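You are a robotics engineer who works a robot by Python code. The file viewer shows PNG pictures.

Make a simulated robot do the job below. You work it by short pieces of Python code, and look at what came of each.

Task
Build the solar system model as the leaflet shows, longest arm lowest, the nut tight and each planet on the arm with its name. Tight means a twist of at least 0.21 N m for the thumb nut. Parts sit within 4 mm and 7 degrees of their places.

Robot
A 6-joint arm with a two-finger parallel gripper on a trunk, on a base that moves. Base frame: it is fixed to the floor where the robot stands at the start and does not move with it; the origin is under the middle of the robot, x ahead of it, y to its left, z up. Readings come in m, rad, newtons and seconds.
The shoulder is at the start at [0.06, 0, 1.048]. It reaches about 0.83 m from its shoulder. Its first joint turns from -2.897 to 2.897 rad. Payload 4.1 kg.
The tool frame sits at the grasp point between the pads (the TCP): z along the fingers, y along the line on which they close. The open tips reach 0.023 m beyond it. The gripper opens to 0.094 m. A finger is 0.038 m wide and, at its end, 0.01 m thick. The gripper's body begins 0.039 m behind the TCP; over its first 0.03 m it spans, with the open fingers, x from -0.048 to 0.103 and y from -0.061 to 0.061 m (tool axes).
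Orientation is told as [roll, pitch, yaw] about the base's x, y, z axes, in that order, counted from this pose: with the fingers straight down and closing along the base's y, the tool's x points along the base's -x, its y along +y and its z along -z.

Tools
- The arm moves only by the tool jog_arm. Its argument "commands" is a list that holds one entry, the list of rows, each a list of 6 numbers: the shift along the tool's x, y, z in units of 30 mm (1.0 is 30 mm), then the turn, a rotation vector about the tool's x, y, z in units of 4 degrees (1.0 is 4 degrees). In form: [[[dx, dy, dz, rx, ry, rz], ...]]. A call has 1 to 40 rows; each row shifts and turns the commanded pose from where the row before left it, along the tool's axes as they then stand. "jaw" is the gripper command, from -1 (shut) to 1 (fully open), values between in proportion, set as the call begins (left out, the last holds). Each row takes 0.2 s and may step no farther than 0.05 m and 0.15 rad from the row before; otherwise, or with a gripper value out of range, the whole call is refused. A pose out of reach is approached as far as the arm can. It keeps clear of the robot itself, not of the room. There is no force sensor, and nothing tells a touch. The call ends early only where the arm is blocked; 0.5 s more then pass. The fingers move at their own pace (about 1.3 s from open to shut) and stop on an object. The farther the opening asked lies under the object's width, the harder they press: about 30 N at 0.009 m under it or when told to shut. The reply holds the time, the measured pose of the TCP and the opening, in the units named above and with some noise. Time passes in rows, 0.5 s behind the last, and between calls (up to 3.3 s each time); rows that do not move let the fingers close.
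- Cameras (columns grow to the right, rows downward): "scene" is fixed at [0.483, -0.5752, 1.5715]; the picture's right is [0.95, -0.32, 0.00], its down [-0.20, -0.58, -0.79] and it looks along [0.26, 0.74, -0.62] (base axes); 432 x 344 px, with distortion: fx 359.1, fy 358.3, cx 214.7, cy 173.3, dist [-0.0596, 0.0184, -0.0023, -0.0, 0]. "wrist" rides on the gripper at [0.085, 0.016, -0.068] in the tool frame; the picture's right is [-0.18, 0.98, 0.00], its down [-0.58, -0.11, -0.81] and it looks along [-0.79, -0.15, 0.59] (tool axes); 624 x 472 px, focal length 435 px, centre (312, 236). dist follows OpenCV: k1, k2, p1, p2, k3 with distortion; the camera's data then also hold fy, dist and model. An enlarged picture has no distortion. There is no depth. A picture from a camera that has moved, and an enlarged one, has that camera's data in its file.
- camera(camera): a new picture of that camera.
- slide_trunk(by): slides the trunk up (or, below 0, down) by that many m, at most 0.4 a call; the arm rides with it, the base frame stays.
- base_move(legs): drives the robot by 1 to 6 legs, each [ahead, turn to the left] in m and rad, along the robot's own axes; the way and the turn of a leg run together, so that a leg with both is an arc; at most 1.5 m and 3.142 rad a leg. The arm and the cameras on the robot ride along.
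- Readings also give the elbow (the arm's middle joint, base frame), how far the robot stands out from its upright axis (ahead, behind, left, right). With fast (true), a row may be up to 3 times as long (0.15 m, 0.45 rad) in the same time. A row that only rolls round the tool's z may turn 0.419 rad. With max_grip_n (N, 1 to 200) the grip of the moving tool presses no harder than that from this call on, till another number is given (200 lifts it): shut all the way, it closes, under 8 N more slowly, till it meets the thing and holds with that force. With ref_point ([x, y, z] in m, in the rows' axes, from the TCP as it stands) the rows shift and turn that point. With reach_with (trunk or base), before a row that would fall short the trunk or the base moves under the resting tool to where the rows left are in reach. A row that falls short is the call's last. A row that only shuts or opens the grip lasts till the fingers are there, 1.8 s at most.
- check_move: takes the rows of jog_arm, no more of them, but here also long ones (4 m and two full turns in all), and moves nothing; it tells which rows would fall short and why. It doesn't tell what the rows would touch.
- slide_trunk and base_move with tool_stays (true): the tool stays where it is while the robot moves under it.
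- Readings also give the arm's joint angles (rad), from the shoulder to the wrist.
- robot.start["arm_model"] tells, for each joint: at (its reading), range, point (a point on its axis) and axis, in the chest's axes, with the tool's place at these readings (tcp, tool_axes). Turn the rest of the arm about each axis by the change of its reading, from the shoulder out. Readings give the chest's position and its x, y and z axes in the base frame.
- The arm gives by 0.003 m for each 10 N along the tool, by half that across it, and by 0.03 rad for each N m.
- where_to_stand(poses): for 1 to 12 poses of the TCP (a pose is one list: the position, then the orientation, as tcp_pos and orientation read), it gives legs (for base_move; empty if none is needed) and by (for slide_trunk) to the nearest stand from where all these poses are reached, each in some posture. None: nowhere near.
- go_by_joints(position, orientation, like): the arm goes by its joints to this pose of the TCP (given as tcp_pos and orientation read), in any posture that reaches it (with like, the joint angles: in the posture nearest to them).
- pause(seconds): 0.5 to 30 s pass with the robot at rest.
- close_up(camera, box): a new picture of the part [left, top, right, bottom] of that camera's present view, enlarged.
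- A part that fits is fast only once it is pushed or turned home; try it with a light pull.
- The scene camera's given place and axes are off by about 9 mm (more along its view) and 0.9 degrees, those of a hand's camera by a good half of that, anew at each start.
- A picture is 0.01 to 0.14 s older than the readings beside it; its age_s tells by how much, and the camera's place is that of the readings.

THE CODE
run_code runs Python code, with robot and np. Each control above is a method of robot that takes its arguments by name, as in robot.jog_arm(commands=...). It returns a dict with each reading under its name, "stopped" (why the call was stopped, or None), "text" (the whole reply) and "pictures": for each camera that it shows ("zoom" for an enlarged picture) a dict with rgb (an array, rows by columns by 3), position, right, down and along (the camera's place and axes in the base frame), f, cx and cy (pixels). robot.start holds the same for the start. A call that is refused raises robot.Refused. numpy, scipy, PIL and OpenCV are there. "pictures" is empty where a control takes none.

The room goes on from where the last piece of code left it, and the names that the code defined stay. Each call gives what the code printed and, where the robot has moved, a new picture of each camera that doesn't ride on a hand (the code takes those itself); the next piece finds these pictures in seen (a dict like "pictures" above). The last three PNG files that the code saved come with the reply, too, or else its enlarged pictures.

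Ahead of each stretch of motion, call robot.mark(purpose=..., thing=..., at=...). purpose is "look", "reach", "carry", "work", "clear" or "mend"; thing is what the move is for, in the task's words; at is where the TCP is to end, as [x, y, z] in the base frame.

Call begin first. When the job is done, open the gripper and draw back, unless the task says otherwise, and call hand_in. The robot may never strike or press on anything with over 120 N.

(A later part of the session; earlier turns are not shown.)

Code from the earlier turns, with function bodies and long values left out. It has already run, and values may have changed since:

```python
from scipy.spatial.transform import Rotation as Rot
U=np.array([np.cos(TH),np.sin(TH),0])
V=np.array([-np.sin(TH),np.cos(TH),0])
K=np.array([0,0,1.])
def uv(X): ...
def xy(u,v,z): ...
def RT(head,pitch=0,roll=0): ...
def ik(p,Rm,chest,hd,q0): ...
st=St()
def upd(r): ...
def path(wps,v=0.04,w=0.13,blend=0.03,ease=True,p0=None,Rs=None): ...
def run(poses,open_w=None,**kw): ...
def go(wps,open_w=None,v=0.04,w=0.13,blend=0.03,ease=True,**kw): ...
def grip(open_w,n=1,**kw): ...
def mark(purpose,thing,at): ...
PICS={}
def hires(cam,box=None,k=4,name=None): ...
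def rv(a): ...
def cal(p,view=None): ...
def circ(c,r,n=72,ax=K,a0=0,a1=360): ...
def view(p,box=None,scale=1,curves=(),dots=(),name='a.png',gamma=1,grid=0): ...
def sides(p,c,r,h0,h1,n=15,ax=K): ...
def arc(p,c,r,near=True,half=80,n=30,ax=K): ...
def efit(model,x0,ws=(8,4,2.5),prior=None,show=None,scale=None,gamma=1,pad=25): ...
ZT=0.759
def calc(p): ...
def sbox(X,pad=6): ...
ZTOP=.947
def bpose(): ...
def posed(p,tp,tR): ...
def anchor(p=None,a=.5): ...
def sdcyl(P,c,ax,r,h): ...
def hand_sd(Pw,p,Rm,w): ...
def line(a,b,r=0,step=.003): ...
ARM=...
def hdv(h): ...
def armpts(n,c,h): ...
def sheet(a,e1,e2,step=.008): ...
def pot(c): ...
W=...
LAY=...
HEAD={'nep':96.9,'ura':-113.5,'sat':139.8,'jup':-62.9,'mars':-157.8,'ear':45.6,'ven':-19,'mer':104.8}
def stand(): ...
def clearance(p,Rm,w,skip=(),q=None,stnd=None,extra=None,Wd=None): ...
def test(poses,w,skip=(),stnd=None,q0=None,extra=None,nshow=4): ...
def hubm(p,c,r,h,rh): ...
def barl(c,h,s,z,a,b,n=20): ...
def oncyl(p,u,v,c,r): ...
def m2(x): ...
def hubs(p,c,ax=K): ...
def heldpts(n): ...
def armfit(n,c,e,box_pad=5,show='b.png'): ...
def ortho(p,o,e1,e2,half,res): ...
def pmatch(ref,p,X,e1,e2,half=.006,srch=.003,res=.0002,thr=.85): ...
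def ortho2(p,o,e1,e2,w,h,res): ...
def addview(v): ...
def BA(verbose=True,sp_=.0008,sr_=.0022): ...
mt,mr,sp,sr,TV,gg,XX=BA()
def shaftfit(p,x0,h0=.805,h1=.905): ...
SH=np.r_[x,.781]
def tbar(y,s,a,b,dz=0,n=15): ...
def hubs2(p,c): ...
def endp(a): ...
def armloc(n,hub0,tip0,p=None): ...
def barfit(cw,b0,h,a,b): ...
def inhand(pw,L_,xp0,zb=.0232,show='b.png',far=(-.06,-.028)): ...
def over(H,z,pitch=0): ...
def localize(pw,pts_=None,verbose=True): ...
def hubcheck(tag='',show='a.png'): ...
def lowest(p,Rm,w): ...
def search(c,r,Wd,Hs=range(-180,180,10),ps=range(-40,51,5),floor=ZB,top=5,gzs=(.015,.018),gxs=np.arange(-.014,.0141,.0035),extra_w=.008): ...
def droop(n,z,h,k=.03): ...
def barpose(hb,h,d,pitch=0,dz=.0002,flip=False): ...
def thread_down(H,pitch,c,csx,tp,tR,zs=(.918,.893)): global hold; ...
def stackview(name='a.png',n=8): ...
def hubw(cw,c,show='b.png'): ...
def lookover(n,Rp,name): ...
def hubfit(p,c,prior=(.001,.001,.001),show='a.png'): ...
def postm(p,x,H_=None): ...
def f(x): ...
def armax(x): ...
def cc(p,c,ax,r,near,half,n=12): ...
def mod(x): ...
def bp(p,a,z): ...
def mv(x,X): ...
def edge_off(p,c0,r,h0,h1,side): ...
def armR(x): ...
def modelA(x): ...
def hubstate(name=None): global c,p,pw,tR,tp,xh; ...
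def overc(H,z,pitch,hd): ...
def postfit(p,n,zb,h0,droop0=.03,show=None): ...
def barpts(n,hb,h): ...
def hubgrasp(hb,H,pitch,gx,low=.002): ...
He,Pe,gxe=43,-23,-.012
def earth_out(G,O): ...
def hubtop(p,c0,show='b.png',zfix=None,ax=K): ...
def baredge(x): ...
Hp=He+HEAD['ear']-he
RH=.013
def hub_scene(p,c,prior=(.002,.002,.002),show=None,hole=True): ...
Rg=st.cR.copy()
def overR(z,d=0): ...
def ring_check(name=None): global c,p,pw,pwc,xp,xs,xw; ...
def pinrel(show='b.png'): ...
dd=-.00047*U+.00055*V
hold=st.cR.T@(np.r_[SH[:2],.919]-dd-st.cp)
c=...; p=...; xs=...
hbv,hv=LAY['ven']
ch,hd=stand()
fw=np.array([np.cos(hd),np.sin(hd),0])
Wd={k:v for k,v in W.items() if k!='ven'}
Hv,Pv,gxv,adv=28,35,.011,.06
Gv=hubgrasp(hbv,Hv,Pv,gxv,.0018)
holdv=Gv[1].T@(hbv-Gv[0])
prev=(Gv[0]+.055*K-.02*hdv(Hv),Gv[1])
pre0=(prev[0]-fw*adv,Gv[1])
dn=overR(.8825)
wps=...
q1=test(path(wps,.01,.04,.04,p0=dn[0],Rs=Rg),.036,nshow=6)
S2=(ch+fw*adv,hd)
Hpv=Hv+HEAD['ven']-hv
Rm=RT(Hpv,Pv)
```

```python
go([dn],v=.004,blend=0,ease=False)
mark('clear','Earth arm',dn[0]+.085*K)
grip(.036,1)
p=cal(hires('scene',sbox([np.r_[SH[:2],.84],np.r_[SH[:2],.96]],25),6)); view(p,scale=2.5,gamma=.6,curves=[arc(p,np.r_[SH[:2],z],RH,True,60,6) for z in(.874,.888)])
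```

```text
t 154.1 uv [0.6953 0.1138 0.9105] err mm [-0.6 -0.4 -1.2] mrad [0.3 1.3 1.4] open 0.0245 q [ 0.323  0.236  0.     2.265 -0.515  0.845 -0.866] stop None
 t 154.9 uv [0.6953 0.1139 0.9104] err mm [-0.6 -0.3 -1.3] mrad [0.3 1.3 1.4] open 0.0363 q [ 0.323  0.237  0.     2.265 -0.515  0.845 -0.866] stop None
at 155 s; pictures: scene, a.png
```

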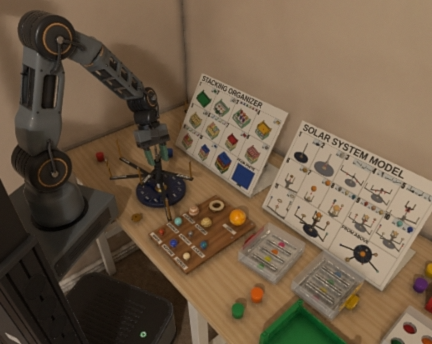

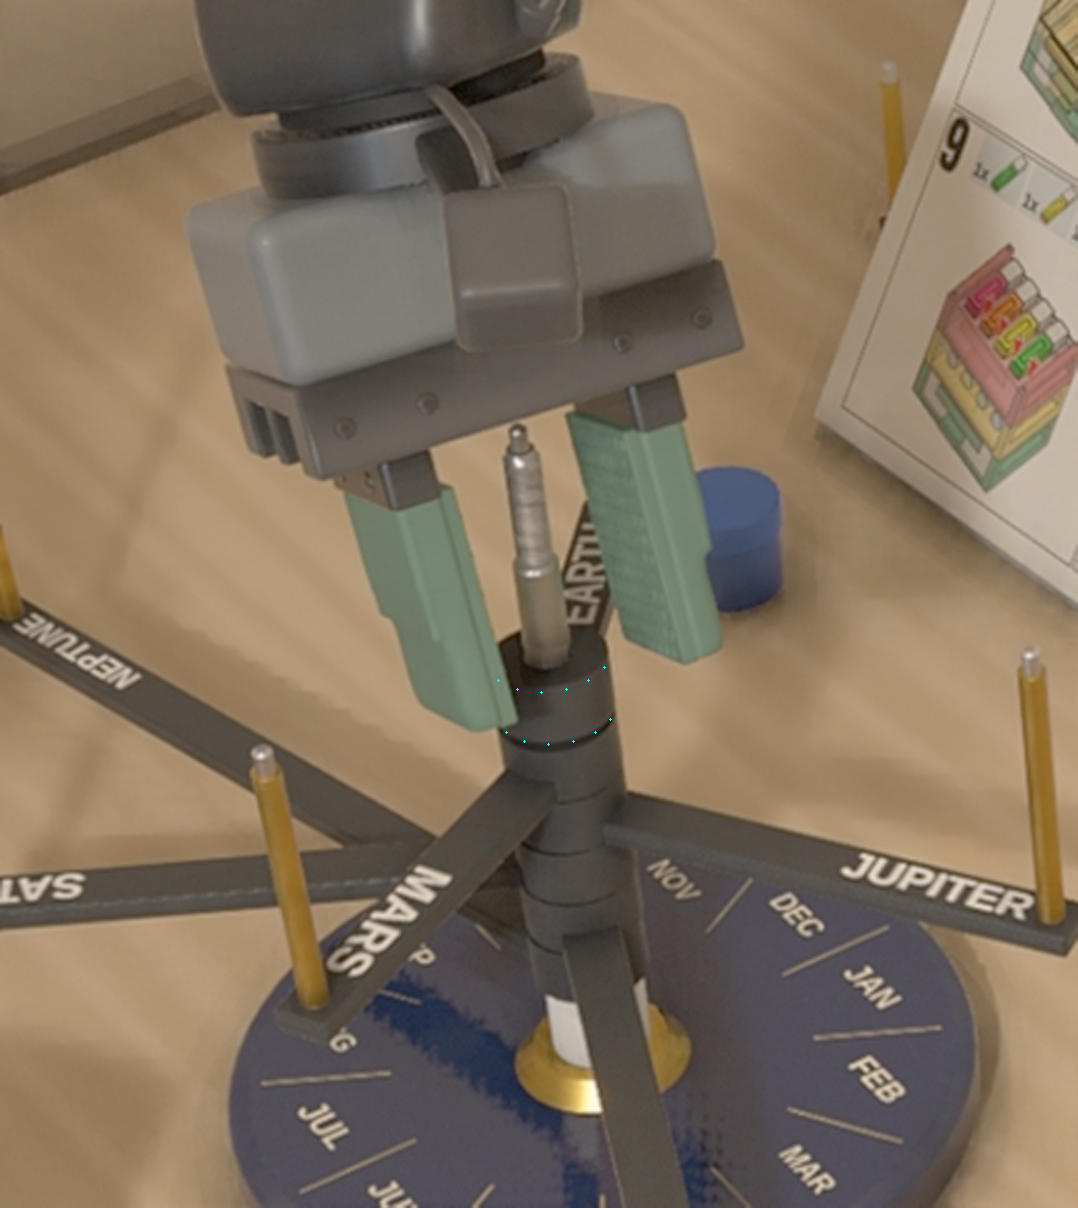

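```python
ps_=path(wps,.04,.12,.04)
ps_=[(dn[0]+.008*K,Rg)]+path(wps,.04,.12,.04,p0=dn[0]+.008*K,Rs=Rg)
test(ps_,.036)
mark('reach','Venus arm',Gv[0])
run(ps_)
b0=st.r['robot x, y, heading']
r=robot.base_move(legs=[[adv,0]]); upd(r); print(r['stopped'],bpose(),stand())
st.cp,st.cR=st.p.copy(),st.R.copy()
pw=hires('wrist',[0,0,624,330],2,'w49'); anchor(pw,1.); pwc=calc(pw)
view(pwc,curves=[circ(hbv+.014*K,RH,36),Wd['own'][:,:3],W['mer'][:,:3]],gamma=.7); print(uv(st.cp),uv(prev[0]))
```

```text
n 18 ikerr 0.0000 qend [ 0.06  1.16  0.    0.91  0.12  0.47 -0.18] min|q6| 0.45 q4 0.91..2.26 maxstep 0.17 [(6.6, 'ear', 'finger', 0), (11.6, 'shaft', 'housing', 0), (18.7, 'mars', 'finger', 0), (30.0, 'leaflet', 'housing', 16)]
 t 159.1 uv [1.0256 0.4209 0.8438] err mm [-2.7  0.8 -1.7] mrad [-4.8 -1.3  2.5] open 0.0363 q [ 0.058  1.15   0.     0.932  0.106  0.457 -0.171] stop None
None (array([0.3713, 0.1313]), np.float64(26.072229468067643)) (array([0.2943, 0.2676, 1.0279]), 0.846)
[1.0792 0.4479 0.8435] [1.0822 0.4465 0.8455]
at 160 s; pictures: scene, a.png
```

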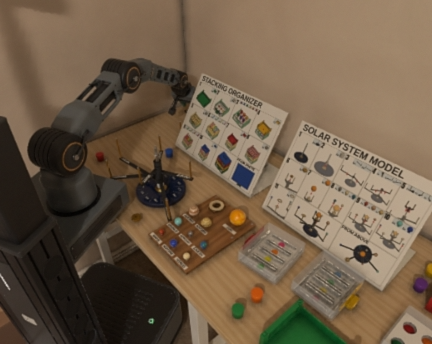

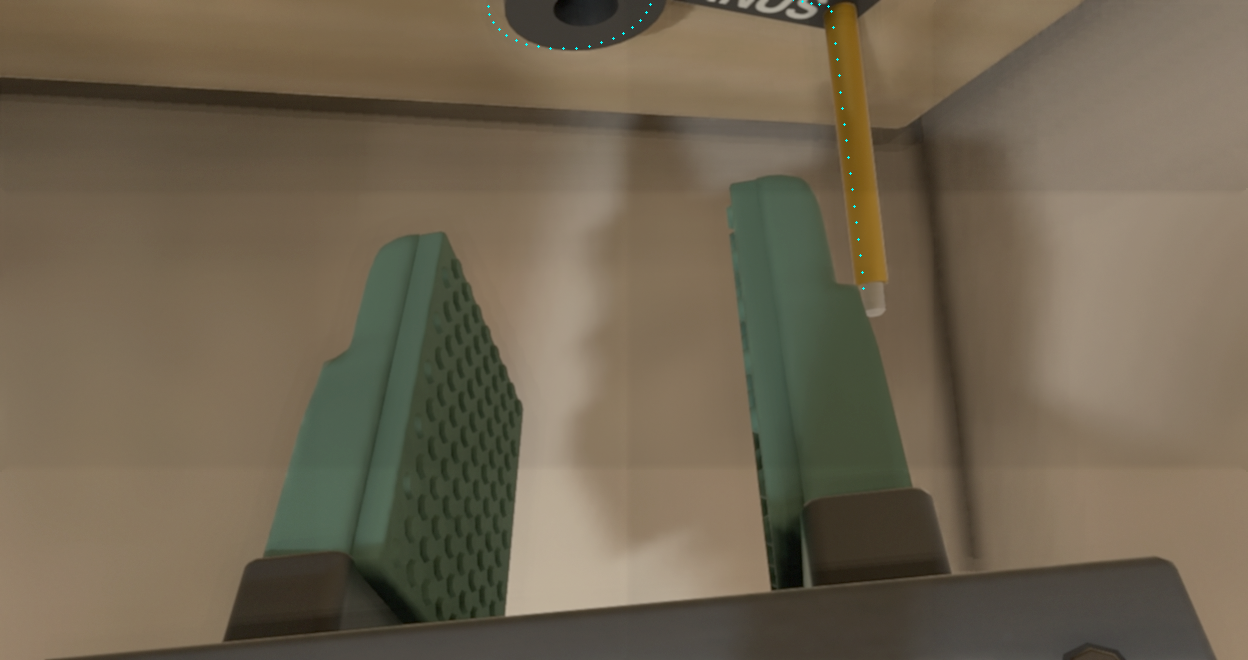

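```python
x0=hbv+.0025*hdv(Hv+80)
xv=efit(lambda x:[(pwc,arc(pwc,np.r_[x,ZT+.014],RH,False,70,30)),(pwc,arc(pwc,np.r_[x,ZT+.014],.0051,False,70,16))],x0[:2],ws=(12,6,3),gamma=.7); hb2=np.r_[xv,ZT]; print(uv(hb2))
xp=efit(lambda x:[(pwc,s_) for s_ in sides(pwc,hb2+hdv(x[0]*1e3)*x[1],.003,.012,.05,20)],[.083,.054],ws=(12,6,3),prior=(.01,.001)); print(xp)
Gv=hubgrasp(hb2,Hv,Pv,gxv,.0018)
mid=(Gv[0]+.022*K-.004*hdv(Hv),Gv[1])
test(path([mid,Gv],.01,.1,0),.036,skip=('ven',))
go([mid],v=.014,blend=0)
pw=hires('wrist',[150,0,624,230],2,'w50'); pwc=calc(pw)
def hubtable(pwc,c0,show='b.png',free=False):
    def M(x):
        c=x if free else np.r_[x,ZT]
        return [(pwc,arc(pwc,c+.014*K,RH,False,70,30)),(pwc,arc(pwc,c+.014*K,RH,True,70,30)),(pwc,circ(c+.014*K,.0051,20))]+[(pwc,s_) for s_ in sides(pwc,c,RH,.006,.012,5)]
    x=efit(M,c0 if free else c0[:2],ws=(12,6,3),gamma=.7,show=show,pad=60); return x if free else np.r_[x,ZT]
hb3=hubtable(pwc,hb2); print(uv(hb3), uv(hubtable(pwc,hb3,None,True)))
view(pwc,gamma=.7)
```

```text
[1.1003 0.4587 0.759 ]
[0.0793 0.0572]
n 8 ikerr 0.0000 qend [ 0.05  1.4   0.    0.62  0.1   0.52 -0.15] min|q6| 0.46 q4 0.62..0.91 maxstep 0.06 [(20.2, 'mer', 'cam', 7), (23.8, 'sat', 'plate', 0), (30.4, 'nut', 'plate', 0), (32.9, 'disc', 'plate', 0)]
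 t 161.6 uv [1.0955 0.4548 0.8134] err mm [-1.1 -1.9  0.9] mrad [-0.4 -3.9  1.1] open 0.0363 q [ 0.058  1.307  0.     0.721  0.101  0.504 -0.162] stop None
[1.1005 0.4597 0.759 ] [1.1007 0.4598 0.7589]
at 162 s; pictures: scene, b.png, a.png
```

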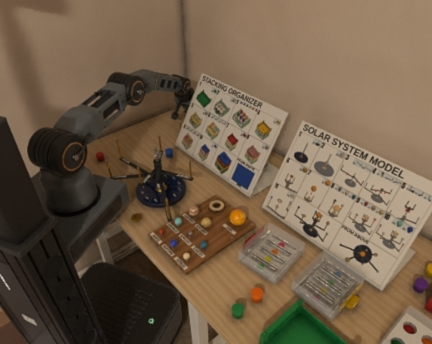

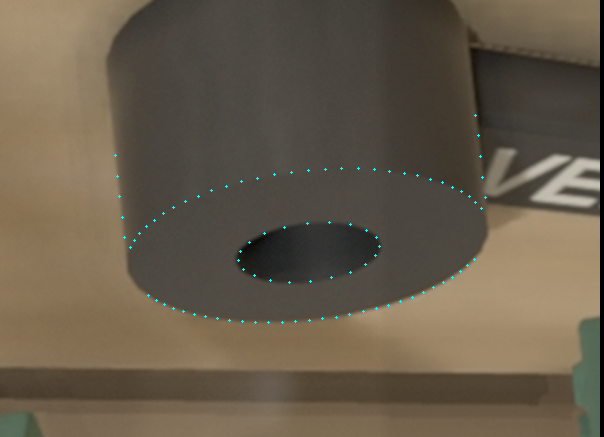

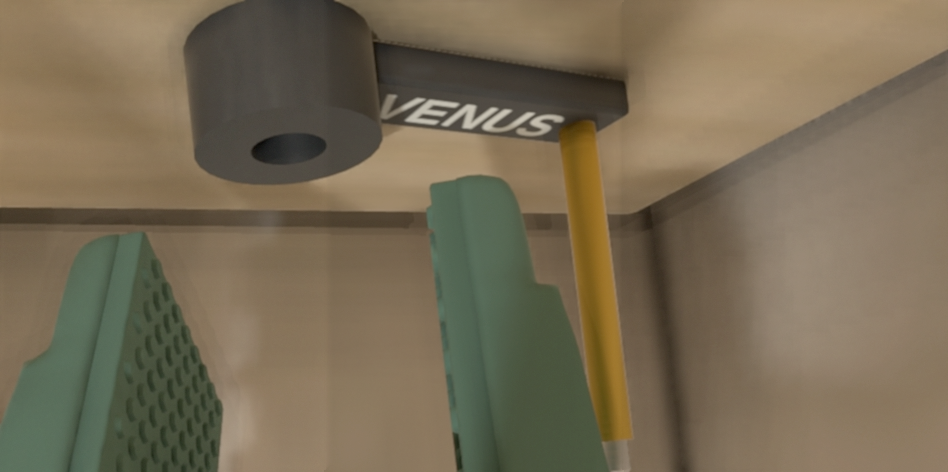

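```python
def armfit(pwc,hb,n,h0,show='b.png'):
    def M(x):
        e_=hdv(x[0]*1e3); s_=np.cross(K,e_); pb=hb+e_*x[1]
        return [(pwc,s) for s in sides(pwc,pb,.003,.008,.045,20)]+[(pwc,arc(pwc,pb+.005*K,.003,True,60,10)),(pwc,line(hb+.005*K+s_*.0063+e_*.018,hb+.005*K+s_*.0063+e_*(x[1]-.012),0,.002)[:,:3])]
    x=efit(M,[h0*1e-3,ARM[n][0]],ws=(12,6,3),prior=(.02,.005),show=show,gamma=.7); return x[0]*1e3,x[1]
hv2,Lv=armfit(pwc,hb3,'ven',80); print(hv2,Lv)
ARM['ven']=(Lv,ARM['ven'][1])
for H in(28,31,34):
  for gx in(.009,.011):
    G=hubgrasp(hb3,H,Pv,gx,.0018); Wd={'own':barpts('ven',hb3,hv2),'mer':W['mer']}
    print(H,gx,clearance(*G,.036,Wd=Wd),clearance(*G,.0245,Wd=Wd))
```

```text
Traceback (most recent call last):
  File "code132", line 7, in <module>
    hv2,Lv=armfit(pwc,hb3,'ven',80); print(hv2,Lv)
           ~~~~~~^^^^^^^^^^^^^^^^^^
  File "code132", line 6, in armfit
    x=efit(M,[h0*1e-3,ARM[n][0]],ws=(12,6,3),prior=(.02,.005),show=show,gamma=.7); return x[0]*1e3,x[1]
  File "code26", line 37, in efit
    s=least_squares(res,x,x_scale=1e-3,loss='cauchy',f_scale=max(w/4,.7)); x=s.x
  File "code26", line 34, in res
    r=[((PJ(p,C)-e)*n).sum(1)*wt for (p,C),(e,n,wt) in zip(model(x),E)]
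         ~~~~~~~^~
ValueError: operands could not be broadcast together with shapes (14,2) (13,2)
at 162 s; pictures: none, as the robot has not moved
```

```python
def armfit(pwc,hb,n,h0,show='b.png'):
    def M(x):
        e_=hdv(x[0]*1e3); s_=np.cross(K,e_); pb=hb+e_*x[1]
        return [(pwc,s) for s in sides(pwc,pb,.003,.008,.045,20)]+[(pwc,arc(pwc,pb+.005*K,.003,True,60,10)),(pwc,np.linspace(hb+.005*K+s_*.0063+e_*.018,hb+.005*K+s_*.0063+e_*(x[1]-.006),14))]
    x=efit(M,[h0*1e-3,ARM[n][0]],ws=(12,6,3),prior=(.02,.005),show=show,gamma=.7); return x[0]*1e3,x[1]
hv2,Lv=armfit(pwc,hb3,'ven',80); print(hv2,Lv)
for H in(28,31,34):
  for gx in(.009,.011):
    G=hubgrasp(hb3,H,Pv,gx,.0018); Wd={'own':barpts('ven',hb3,hv2),'mer':W['mer']}
    print(H,gx,clearance(*G,.036,Wd=Wd),clearance(*G,.0245,Wd=Wd))
```

```text
80.7327148164996 0.05547136190335787
28 0.009 [(3.5, 'own', 'finger'), (20.6, 'mer', 'cam')] [(2.2, 'own', 'finger'), (20.6, 'mer', 'cam')]
28 0.011 [(2.7, 'own', 'finger'), (21.2, 'mer', 'cam')] [(1.2, 'own', 'finger'), (21.2, 'mer', 'cam')]
31 0.009 [(4.1, 'own', 'finger'), (13.8, 'mer', 'cam')] [(2.6, 'own', 'finger'), (13.8, 'mer', 'cam')]
31 0.011 [(3.3, 'own', 'finger'), (14.7, 'mer', 'cam')] [(1.6, 'own', 'finger'), (14.7, 'mer', 'cam')]
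34 0.009 [(4.7, 'own', 'finger'), (8.1, 'mer', 'cam')] [(3.0, 'own', 'finger'), (8.1, 'mer', 'cam')]
34 0.011 [(3.9, 'own', 'finger'), (9.5, 'mer', 'cam')] [(2.0, 'own', 'finger'), (9.5, 'mer', 'cam')]
at 162 s; pictures: b.png
```

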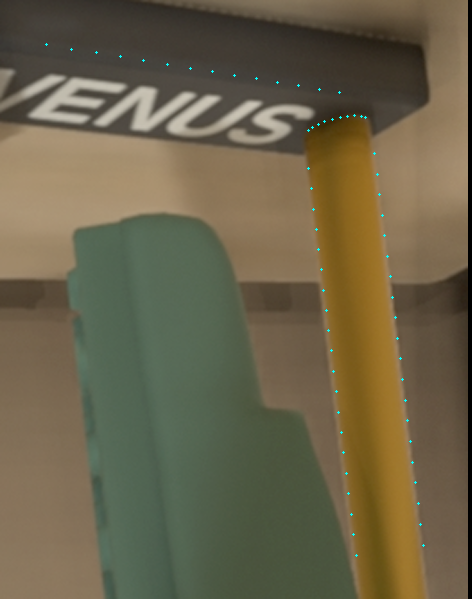

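```python
ARM['ven']=(Lv,ARM['ven'][1]); Hv=29
Gv=hubgrasp(hb3,Hv,Pv,.010,.0018); print(Gv[1].T@(hb3-Gv[0]))
mark('reach','Venus arm',Gv[0])
go([(Gv[0]+.008*K,Gv[1]),Gv],v=.008,blend=.004)
grip(0.,1)
pw=hires('wrist',[200,30,560,260],3,'w51'); pwc=calc(pw)
def hubheld(pwc,c0,show='b.png',prior=(.003,.003,.001)):
    def M(c): return [(pwc,arc(pwc,c+.014*K,RH,False,45,20)),(pwc,arc(pwc,c+.014*K,RH,True,50,24)),(pwc,circ(c+.014*K,.0051,20)),(pwc,arc(pwc,c,RH,True,40,16))]
    return efit(M,c0,ws=(12,6,3),gamma=.7,show=show,pad=60,prior=prior)
x2=hubheld(pwc,hb3); print(uv(x2-hb3)*1e3); view(pwc,gamma=.7)
```

```text
[0.0173 0.     0.0264]
 t 162.8 uv [1.0995 0.4584 0.7916] err mm [-0.1 -0.9  1.1] mrad [ 0.1 -3.3 -1.8] open 0.0363 q [ 0.058  1.395  0.     0.62   0.115  0.522 -0.185] stop None
 t 163.8 uv [1.0999 0.4583 0.7924] err mm [ 0.3 -0.9  1.9] mrad [ 3.  -4.5 -0.3] open 0.0249 q [ 0.058  1.393  0.     0.62   0.115  0.522 -0.185] stop None
[-0.4465  0.2254 -0.2298]
at 164 s; pictures: scene, b.png, a.png
```

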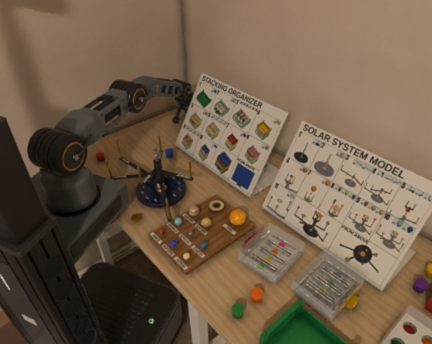

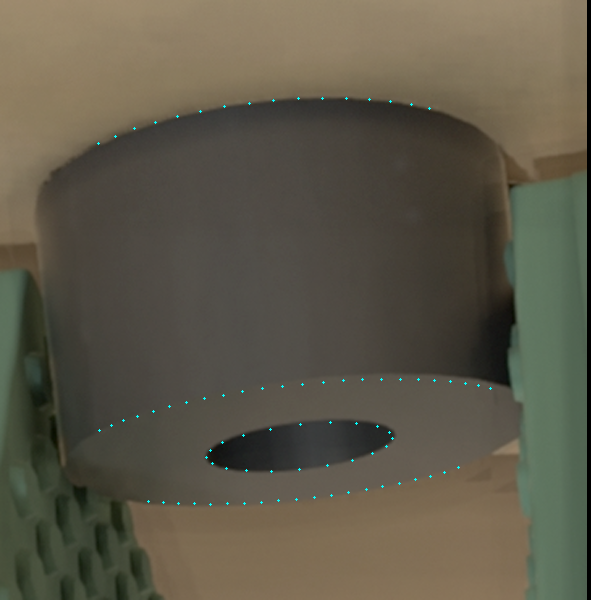

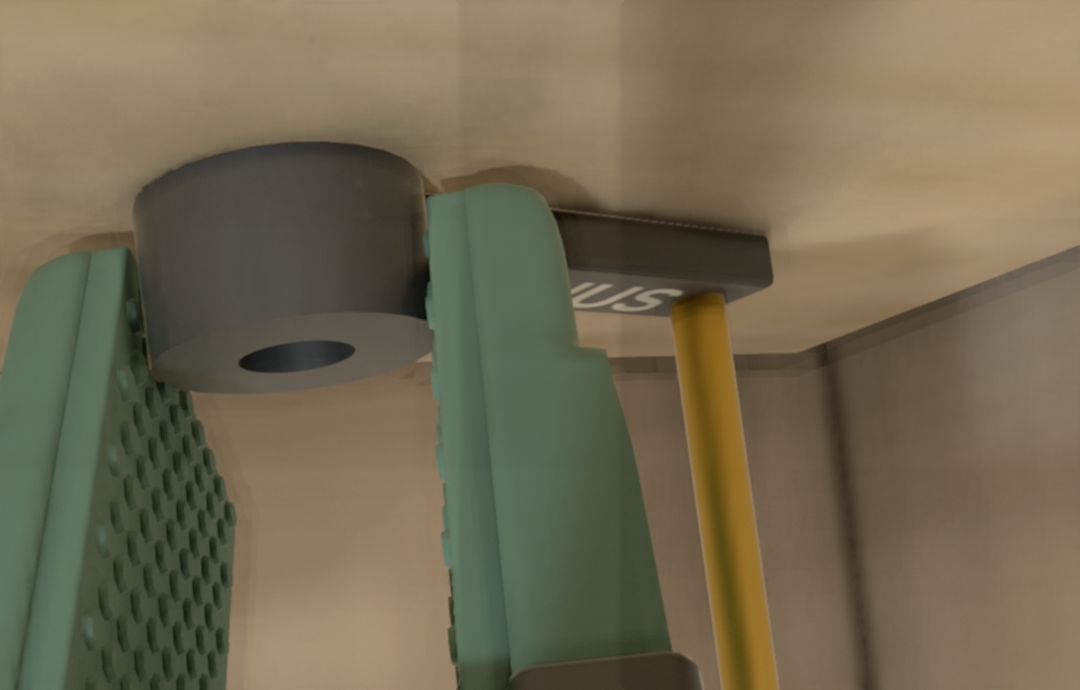

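```python
G=(st.cp.copy(),st.cR.copy()); hold=G[1].T@(x2-G[0]); W['ven']=armpts('ven',x2,hv2); ex=heldpts('ven')
Hpv=Hv+HEAD['ven']-hv2; O=over(Hpv,.957,Pv)
mark('carry','Venus arm',over(Hpv,.889,Pv)[0])
go([(G[0]+.03*K,G[1]),(G[0]+.07*K-.015*hdv(Hv),G[1])],v=.025,blend=.02)
pw=hires('wrist',[200,30,560,330],2,'w52'); pwc=calc(pw); c=st.cp+st.cR@hold
def heldfit(pwc,c,n,h0,show='b.png',hpost=.05):
    L_=ARM[n][0]
    def M(x):
        Rm=rv(x[3:]); ax=Rm@K; hb=x[:3]; e_=Rm@hdv(h0); pb=hb+e_*L_
        return [(pwc,arc(pwc,hb+.014*ax,RH,False,45,20,ax)),(pwc,arc(pwc,hb+.014*ax,RH,True,50,24,ax)),(pwc,circ(hb+.014*ax,.0051,20,ax)),(pwc,arc(pwc,hb,RH,True,40,16,ax))]+[(pwc,s) for s in sides(pwc,pb,.003,.008,hpost,20,ax)]+[(pwc,arc(pwc,pb+.005*ax,.003,True,60,10,ax))]
    x=efit(M,np.r_[c,0,0,0],ws=(12,6,3),gamma=.7,show=show,pad=40,prior=(.002,.002,.002,.05,.05,.05)); print('hub',uv(x[:3]-c)*1e3,'up',uv(rv(x[3:])@K),'yaw',np.degrees(x[5])); return x
xf=heldfit(pwc,c,'ven',hv2)
```

```text
t 165.2 uv [1.0866 0.4506 0.8607] err mm [ 0.1 -1.4  0.2] mrad [-0.9 -4.5 -3. ] open 0.0249 q [ 0.059  1.155  0.     0.869  0.119  0.51  -0.192] stop None
hub [ 1.2101  0.4737 -0.3398] up [-0.0142 -0.001   0.9999] yaw 3.085473374128081
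at 165 s; pictures: scene, b.png
```

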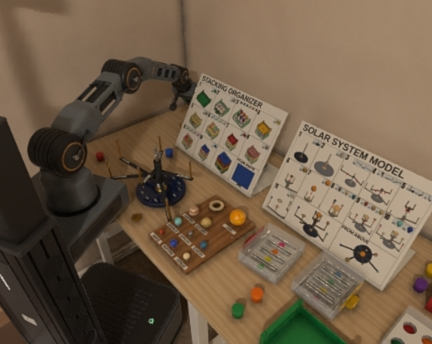

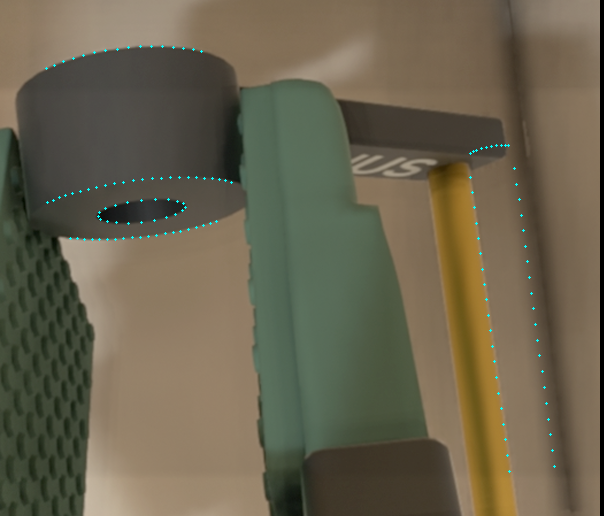

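```python
for h0 in(75,):
    xf=heldfit(pwc,c,'ven',h0); print(efit.med)
p51=dict(PICS['w51']); p51=posed(p51,*G); xg=heldfit(p51,x2,'ven',75,show='a.png',hpost=.035)
```

```text
hub [ 1.4197  0.49   -0.3868] up [-0.0177  0.0026  0.9998] yaw 0.9347321327825353
0.3073409595327752
hub [ 1.1558  0.3333 -0.2954] up [-0.018   0.0035  0.9998] yaw 0.40276413469662375
at 165 s; pictures: b.png, a.png
```

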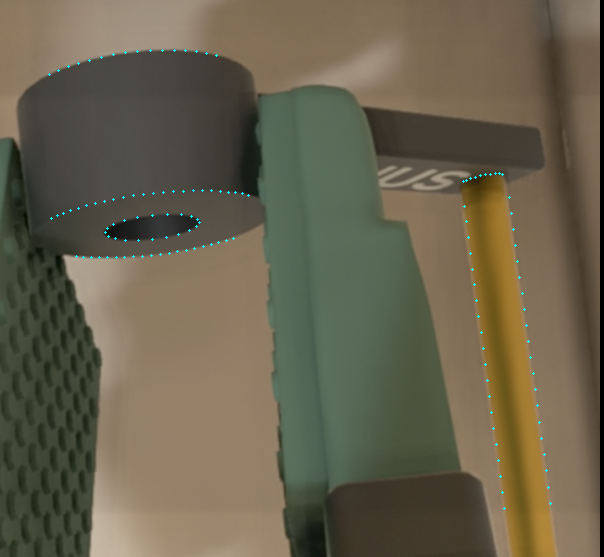

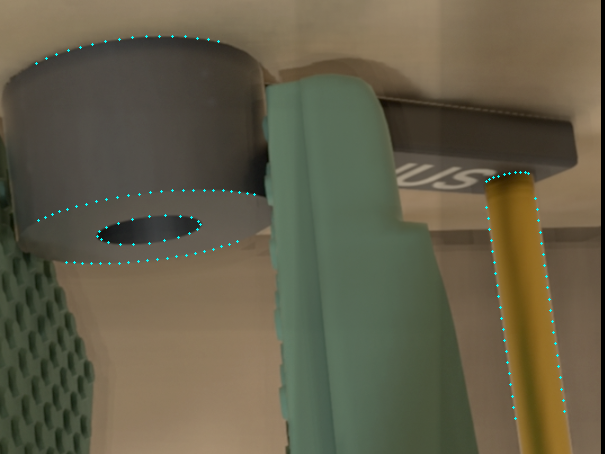

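```python
def Rz(d): return Rot.from_euler('z',np.radians(d)).as_matrix()
Ra=rv(xf[3:]*[.8,.8,1])@Rz(75)
Rg=Rz(HEAD['ven'])@Ra.T@st.cR; hold=st.cR.T@(xf[:3]-.0003*hdv(20)-st.cp)
P=armpts('ven',np.zeros(3),0); P[:,:3]=P[:,:3]@Ra.T+xf[:3]; W['ven']=P; ex=heldpts('ven')
O=overR(.957)
ch,hd=stand(); fw=np.array([np.cos(hd),np.sin(hd),0]); S1=(ch-fw*adv,hd)
s0=st.cp-fw*adv
def vpath(s0,R0_): return [(s0+.03*K-.04*hdv(15),RT(22,Pv)),(xy(.86,.35,.985),RT(-12,Pv)),(O[0]+.03*K+.07*hdv(65),RT(-55,Pv)),(O[0]+.012*K+.008*hdv(65),Rg),O]
q1=test(path(vpath(s0,st.cR),.01,.04,.03,p0=s0),.025,skip=('ven',),extra=ex,stnd=S1,nshow=6)
q2=test(path([overR(.889)],.01,.04,0,p0=O[0],Rs=O[1]),.025,skip=('ven',),stnd=S1,q0=q1,nshow=6)
print(clearance(*overR(.889),.036,('ven',))[:4])
```

```text
n 54 ikerr 0.0000 qend [ 0.19 -0.05  0.    2.38 -0.81  0.88  1.97] min|q6| 0.38 q4 0.91..2.38 maxstep 0.09 [(10.3, 'shaft', 'held', 53), (32.5, 'nut', 'plate', 0), (36.6, 'leaflet', 'housing', 0), (43.0, 'ear', 'held', 46), (52.4, 'mer', 'held', 4), (72.1, 'mars', 'finger', 53)]
n 9 ikerr 0.0000 qend [ 0.19  0.14  0.    2.44 -0.99  0.73  2.23] min|q6| 0.73 q4 2.38..2.44 maxstep 0.04 [(4.3, 'ear', 'finger', 8), (6.2, 'shaft', 'finger', 6), (18.0, 'mars', 'finger', 8), (32.5, 'nut', 'plate', 0), (33.8, 'jup', 'finger', 8), (48.8, 'sat', 'finger', 8)]
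[(7.3, 'ear', 'finger'), (11.7, 'shaft', 'finger'), (19.4, 'mars', 'finger'), (34.5, 'jup', 'finger')]
at 165 s; pictures: none, as the robot has not moved
```

```python
r=robot.base_move(legs=[[-adv,0]]); upd(r); print(r['stopped'],bpose(),stand())
st.cp,st.cR=st.p.copy(),st.R.copy()
pw=hires('wrist',[300,100,330,130],4); anchor(pw,1.)
ps_=path(vpath(st.cp,st.cR),.035,.12,.03); test(ps_,.025,skip=('ven',),extra=ex)
run(ps_)
pw=hires('wrist',[0,0,624,330],2,'w53'); anchor(pw,.5); tp,tR=st.cp,st.cR
pwp=calc(pw); c=tp+tR@hold; print(uv(c-SH)*1e3)
view(pwp,curves=[circ(c+.014*K,.013,36),circ(np.r_[SH[:2],ZTOP],.002,12),circ(np.r_[SH[:2],.912],.005,12)],gamma=.7,name='b.png')
p=cal(hires('scene',sbox([c+.05*K,c-.06*K],20),6)); view(p,scale=2.5,curves=[circ(c+.014*K,.013,24),circ(c,.013,24)],gamma=.7)
```

```text
None (array([0.3183, 0.1072]), np.float64(26.301412586119973)) (array([0.253 , 0.2232, 1.0285]), 0.85)
n 17 ikerr 0.0000 qend [ 0.2  -0.04  0.    2.38 -0.81  0.87  1.97] min|q6| 0.38 q4 0.99..2.38 maxstep 0.31 [(10.3, 'shaft', 'held', 16), (34.5, 'nut', 'plate', 0), (38.4, 'leaflet', 'housing', 0), (43.3, 'ear', 'held', 13)]
 t 170.0 uv [0.6934 0.1184 0.9885] err mm [-2.7 -1.1 -0.7] mrad [2.6 0.9 1.6] open 0.0249 q [ 0.202 -0.051  0.     2.384 -0.808  0.871  1.965] stop None
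[ -1.1867  -0.1902 175.7321]
at 170 s; pictures: scene, b.png, a.png
```

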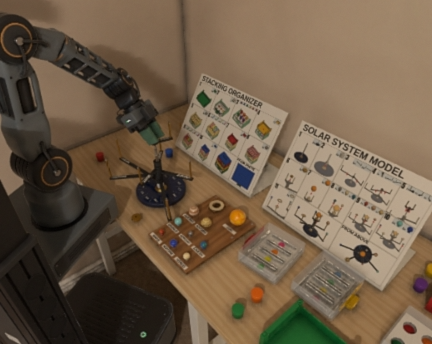

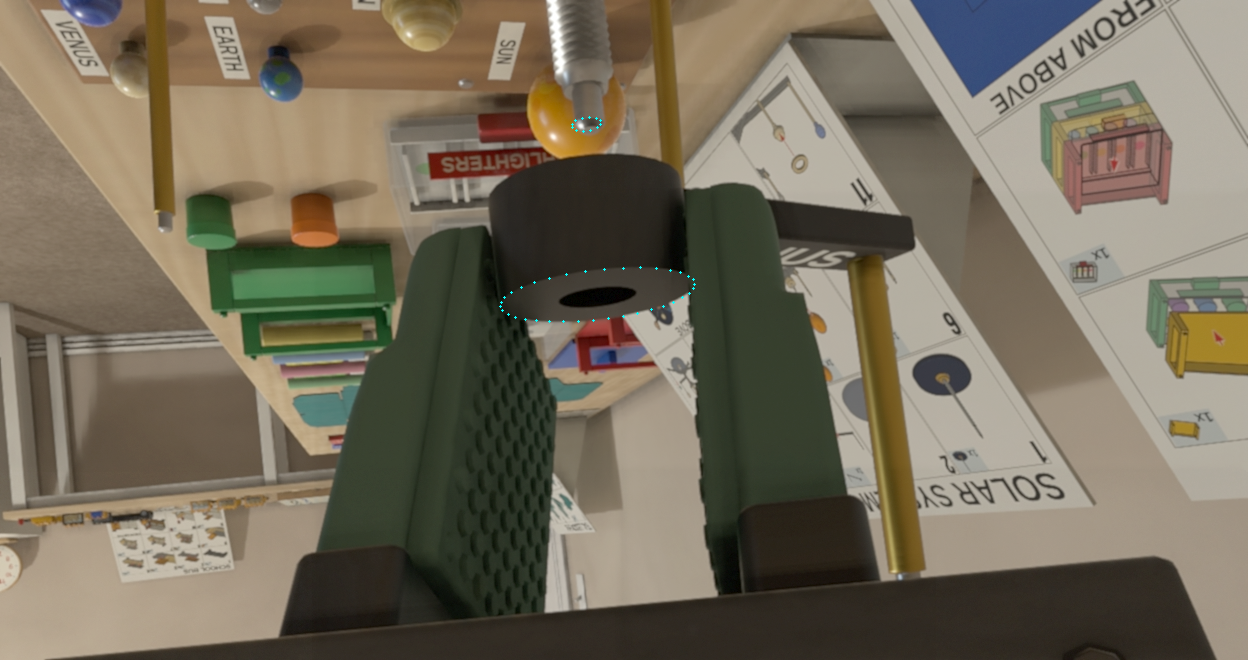

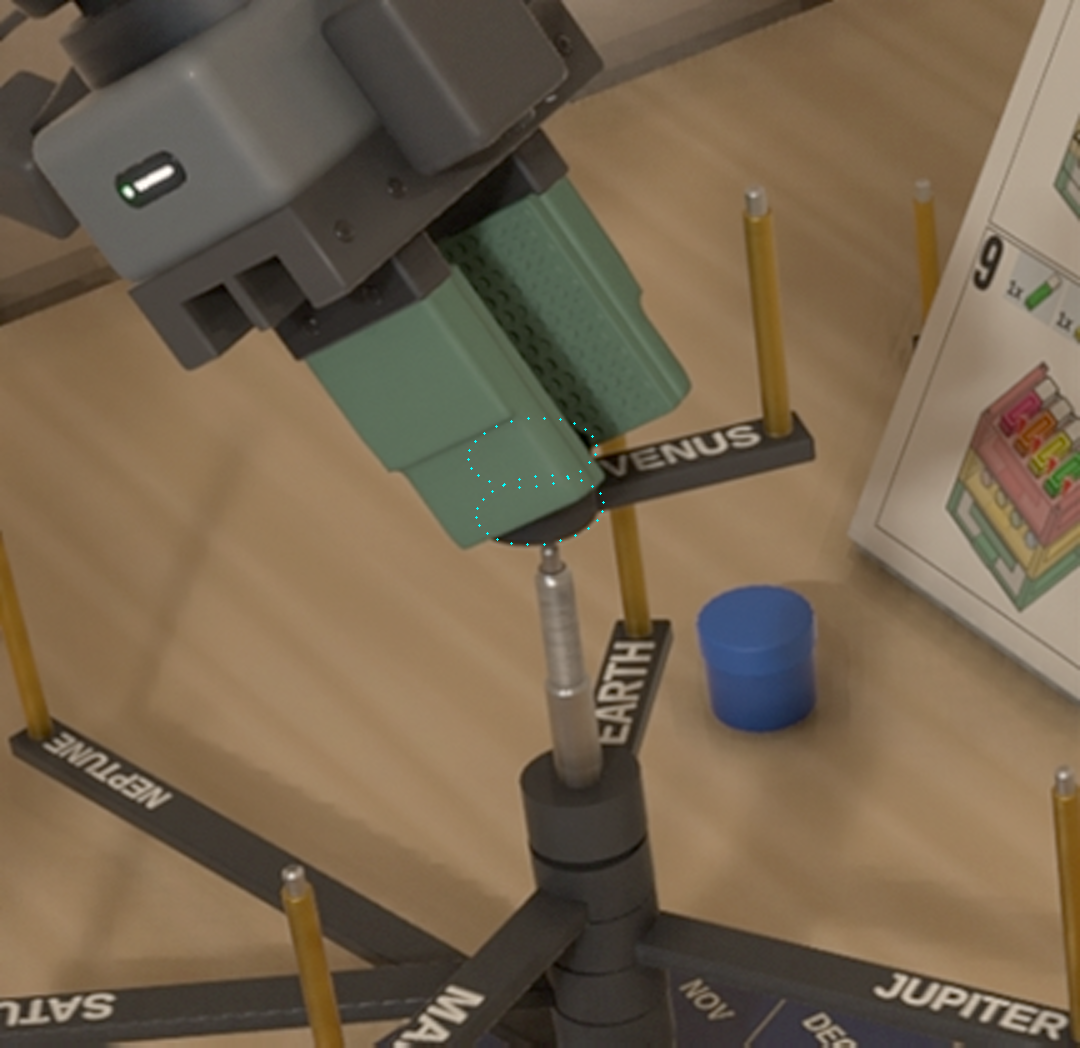

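```python
def jointfit(n,hd_,c,tilt0=np.zeros(3),shaft_w=(.926,.937),pin=True,show='a.png',arcs=slice(8,24),hs=(.892,.905),post_w=True,ws=(8,4,2.5),fitL=.0004):
    "x: hub(3), arm rotation(3), wrist camera shift(3), dL"
    L0,H_=ARM[n]
    def M(x):
        hb=x[:3]; Rm=rv(x[3:6]); ax=Rm@K; e_=Rm@hdv(hd_); pb=hb+e_*(L0+x[9]); sh=x[6:9]; S=np.r_[SH[:2],0]
        hw=hb+sh
        m=[(pwc,arc(pwc,hw+.014*ax,RH,False,45,20,ax)),(pwc,arc(pwc,hw+.014*ax,RH,True,50,24,ax)),(pwc,arc(pwc,hw,RH,True,40,16,ax))]+[(pwc,s) for s in sides(pwc,hw,RH,.001,.004,4,ax)]
        if post_w: m+=[(pwc,s) for s in sides(pwc,pb+sh,.003,.008,.045,20,ax)]+[(pwc,arc(pwc,pb+sh+.005*ax,.003,True,60,10,ax))]
        m+=[(pwc,s) for s in sides(pwc,S+sh,.004 if shaft_w[0]>.912 else .005,*shaft_w,14)]
        if pin: m+=[(pwc,s) for s in sides(pwc,S+sh,.002,.9425,.9455,6)]+[(pwc,arc(pwc,S+sh+.9465*K,.0018,False,60,8))]
        m+=[(p,arc(p,hb,RH,True,75,24,ax)[arcs])]+[(p,s) for s in sides(p,pb,.003,.01,H_-.009,20,ax)]+[(p,arc(p,pb+.005*ax,.003,True,60,8,ax))]
        return m
    x=efit(M,np.r_[c,tilt0,0,0,0,0],ws=ws,prior=(.003,.003,.002,.02,.02,.03,.003,.003,.002,fitL),show=show,gamma=.6)
    print('hub',uv(x[:3]-SH)*1e3,'z',x[2].round(4),'up',uv(rv(x[3:6])@K),'yaw',np.degrees(x[5]).round(1),'camshift',uv(x[6:9])*1e3,'dL',x[9].round(4),'med',efit.med.round(2),'shaft',shaftfit(p,SH,*hs)*1e3); return x
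pwc=pwp
xj=jointfit('ven',HEAD['ven'],c,arcs=slice(4,20))
```

```text
hub [ -1.9515   0.3563 175.6317] z 0.9566 up [-0.001   0.0025  1.    ] yaw 2.0 camshift [ 0.8104 -1.0317 -0.0531] dL -0.0023 med 0.38 shaft 0.020046589906349027
at 170 s; pictures: a.png
```

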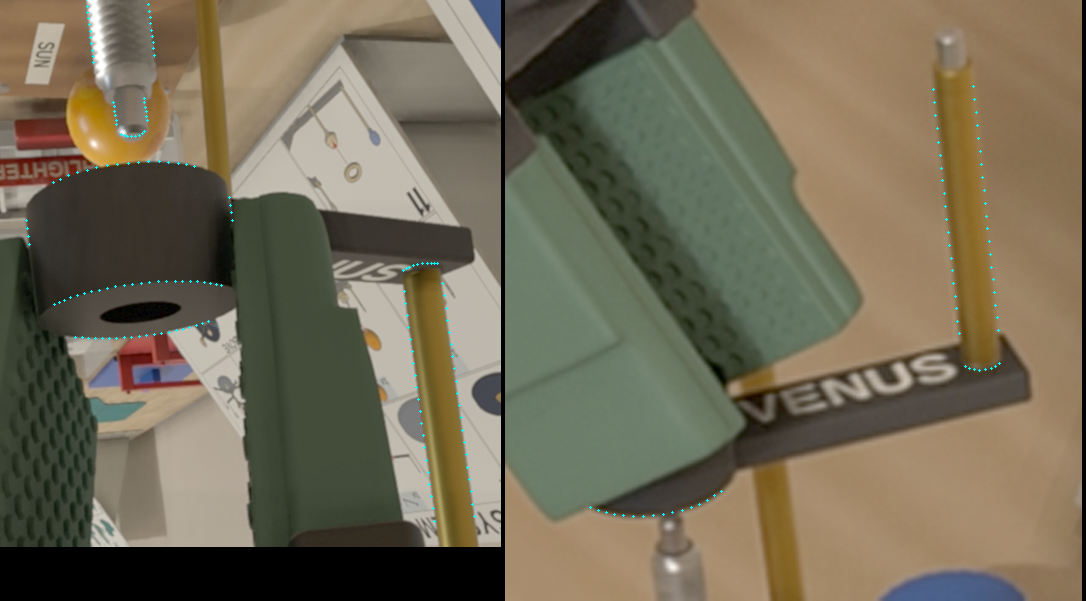

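```python
ARM['ven']=(.0535,.0623)
xj=jointfit('ven',HEAD['ven']+2,xj[:3],arcs=slice(4,20),fitL=.0002,show=None)
hold=st.cR.T@(xj[:3]-st.cp)
Rg=Rz(-1.5)@st.cR
go([overR(.951),overR(.9185)],v=.011,blend=.002)
c=st.cp+st.cR@hold
pw=hires('wrist',[200,0,520,300],3,'w54'); pwc=calc(pw)
p=cal(hires('scene',sbox([c+.07*K+.06*hdv(-19),c-.04*K,c+.03*K],16),6))
xj=jointfit('ven',HEAD['ven'],c,shaft_w=(.903,.911),arcs=slice(4,20),fitL=.0002,hs=(.892,.90))
view(pwc,gamma=.6,name='b.png')
```

```text
hub [ -1.9541   0.0135 175.8031] z 0.9568 up [0.0052 0.0014 1.    ] yaw 0.4 camshift [ 0.7537 -0.838  -0.3001] dL -0.0007 med 0.44 shaft 0.020046589906349027
 t 171.8 uv [0.6955 0.1188 0.9509] err mm [-1.5 -0.4  0.3] mrad [ 0.   0.4 -2.4] open 0.0249 q [ 0.202  0.061  0.     2.405 -0.888  0.799  2.115] stop None
hub [  0.2146  -0.081  137.6178] z 0.9186 up [ 0.0058 -0.0007  1.    ] yaw 0.6 camshift [ 0.4262 -0.1336 -0.2394] dL -0.0008 med 0.45 shaft -0.10522088142536554
at 172 s; pictures: scene, a.png, b.png
```

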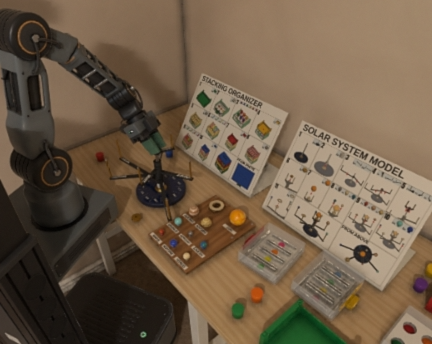

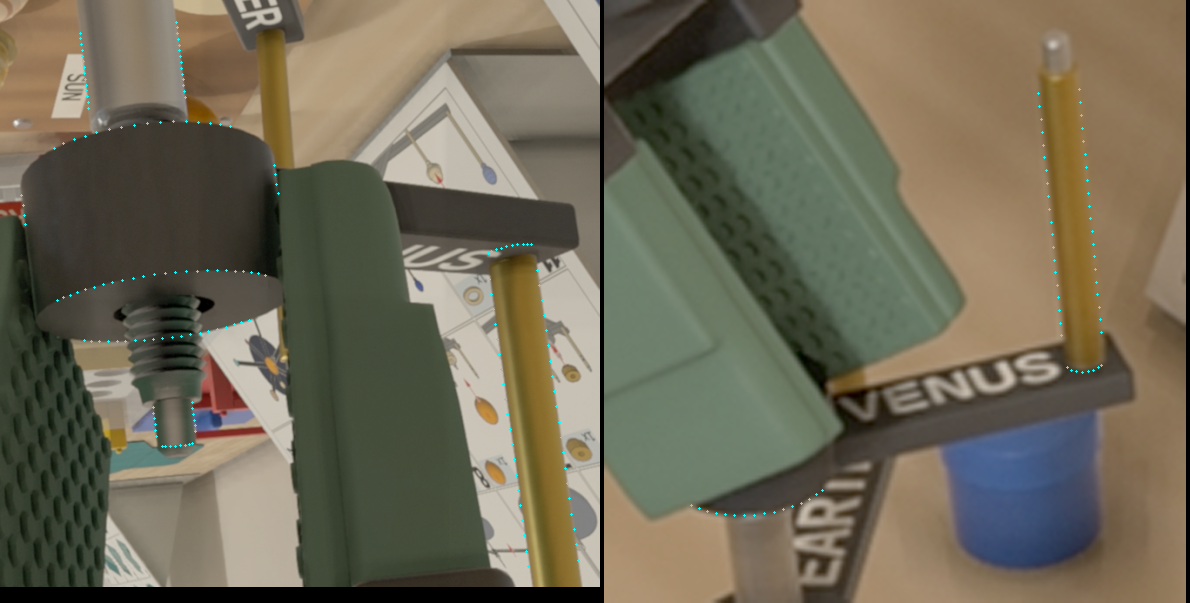

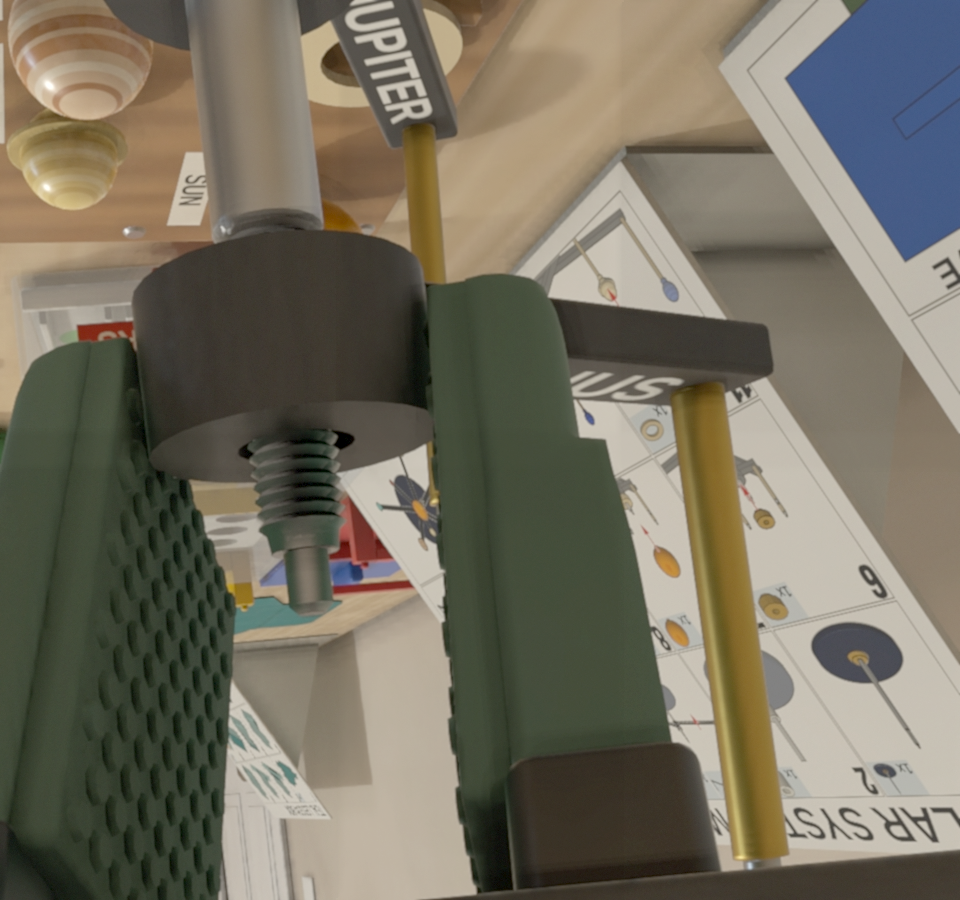

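```python
hold=st.cR.T@(xj[:3]+.0001*hdv(-30)-st.cp)
def hubz(c,arcs=slice(4,20)):
    global p
    p=cal(hires('scene',sbox([c+.04*K,c-.04*K],14),6)); return efit(lambda x:[(p,arc(p,np.r_[SH[:2],x[0]],RH,True,75,24)[arcs])],[c[2]+.001],ws=(6,3,2),show='a.png',gamma=.6,pad=50)[0]
go([overR(.916),overR(.909)],v=.004,blend=.001)
c=st.cp+st.cR@hold; z=hubz(c); print(z,c[2])
if z-c[2]<.0015:
    go([overR(.8895)],v=.008,blend=0)
    c=st.cp+st.cR@hold; z=hubz(c); print(z,c[2]); view(p,scale=2.5,gamma=.6,name='b.png')
```

```text
t 173.1 uv [0.6958 0.1184 0.9412] err mm [-0.8 -1.   0.2] mrad [ 0.   0.4 -2.4] open 0.0249 q [ 0.202  0.089  0.     2.412 -0.916  0.777  2.155] stop None
0.9086697205289309 0.909
 t 174.6 uv [0.6965 0.1195 0.9228] err mm [-0.1  0.1  1.3] mrad [-0.9  4.2 -1.7] open 0.0249 q [ 0.202  0.148  0.     2.421 -0.97   0.74   2.229] stop None
0.8888033523585801 0.8895
at 175 s; pictures: scene, a.png, b.png
```

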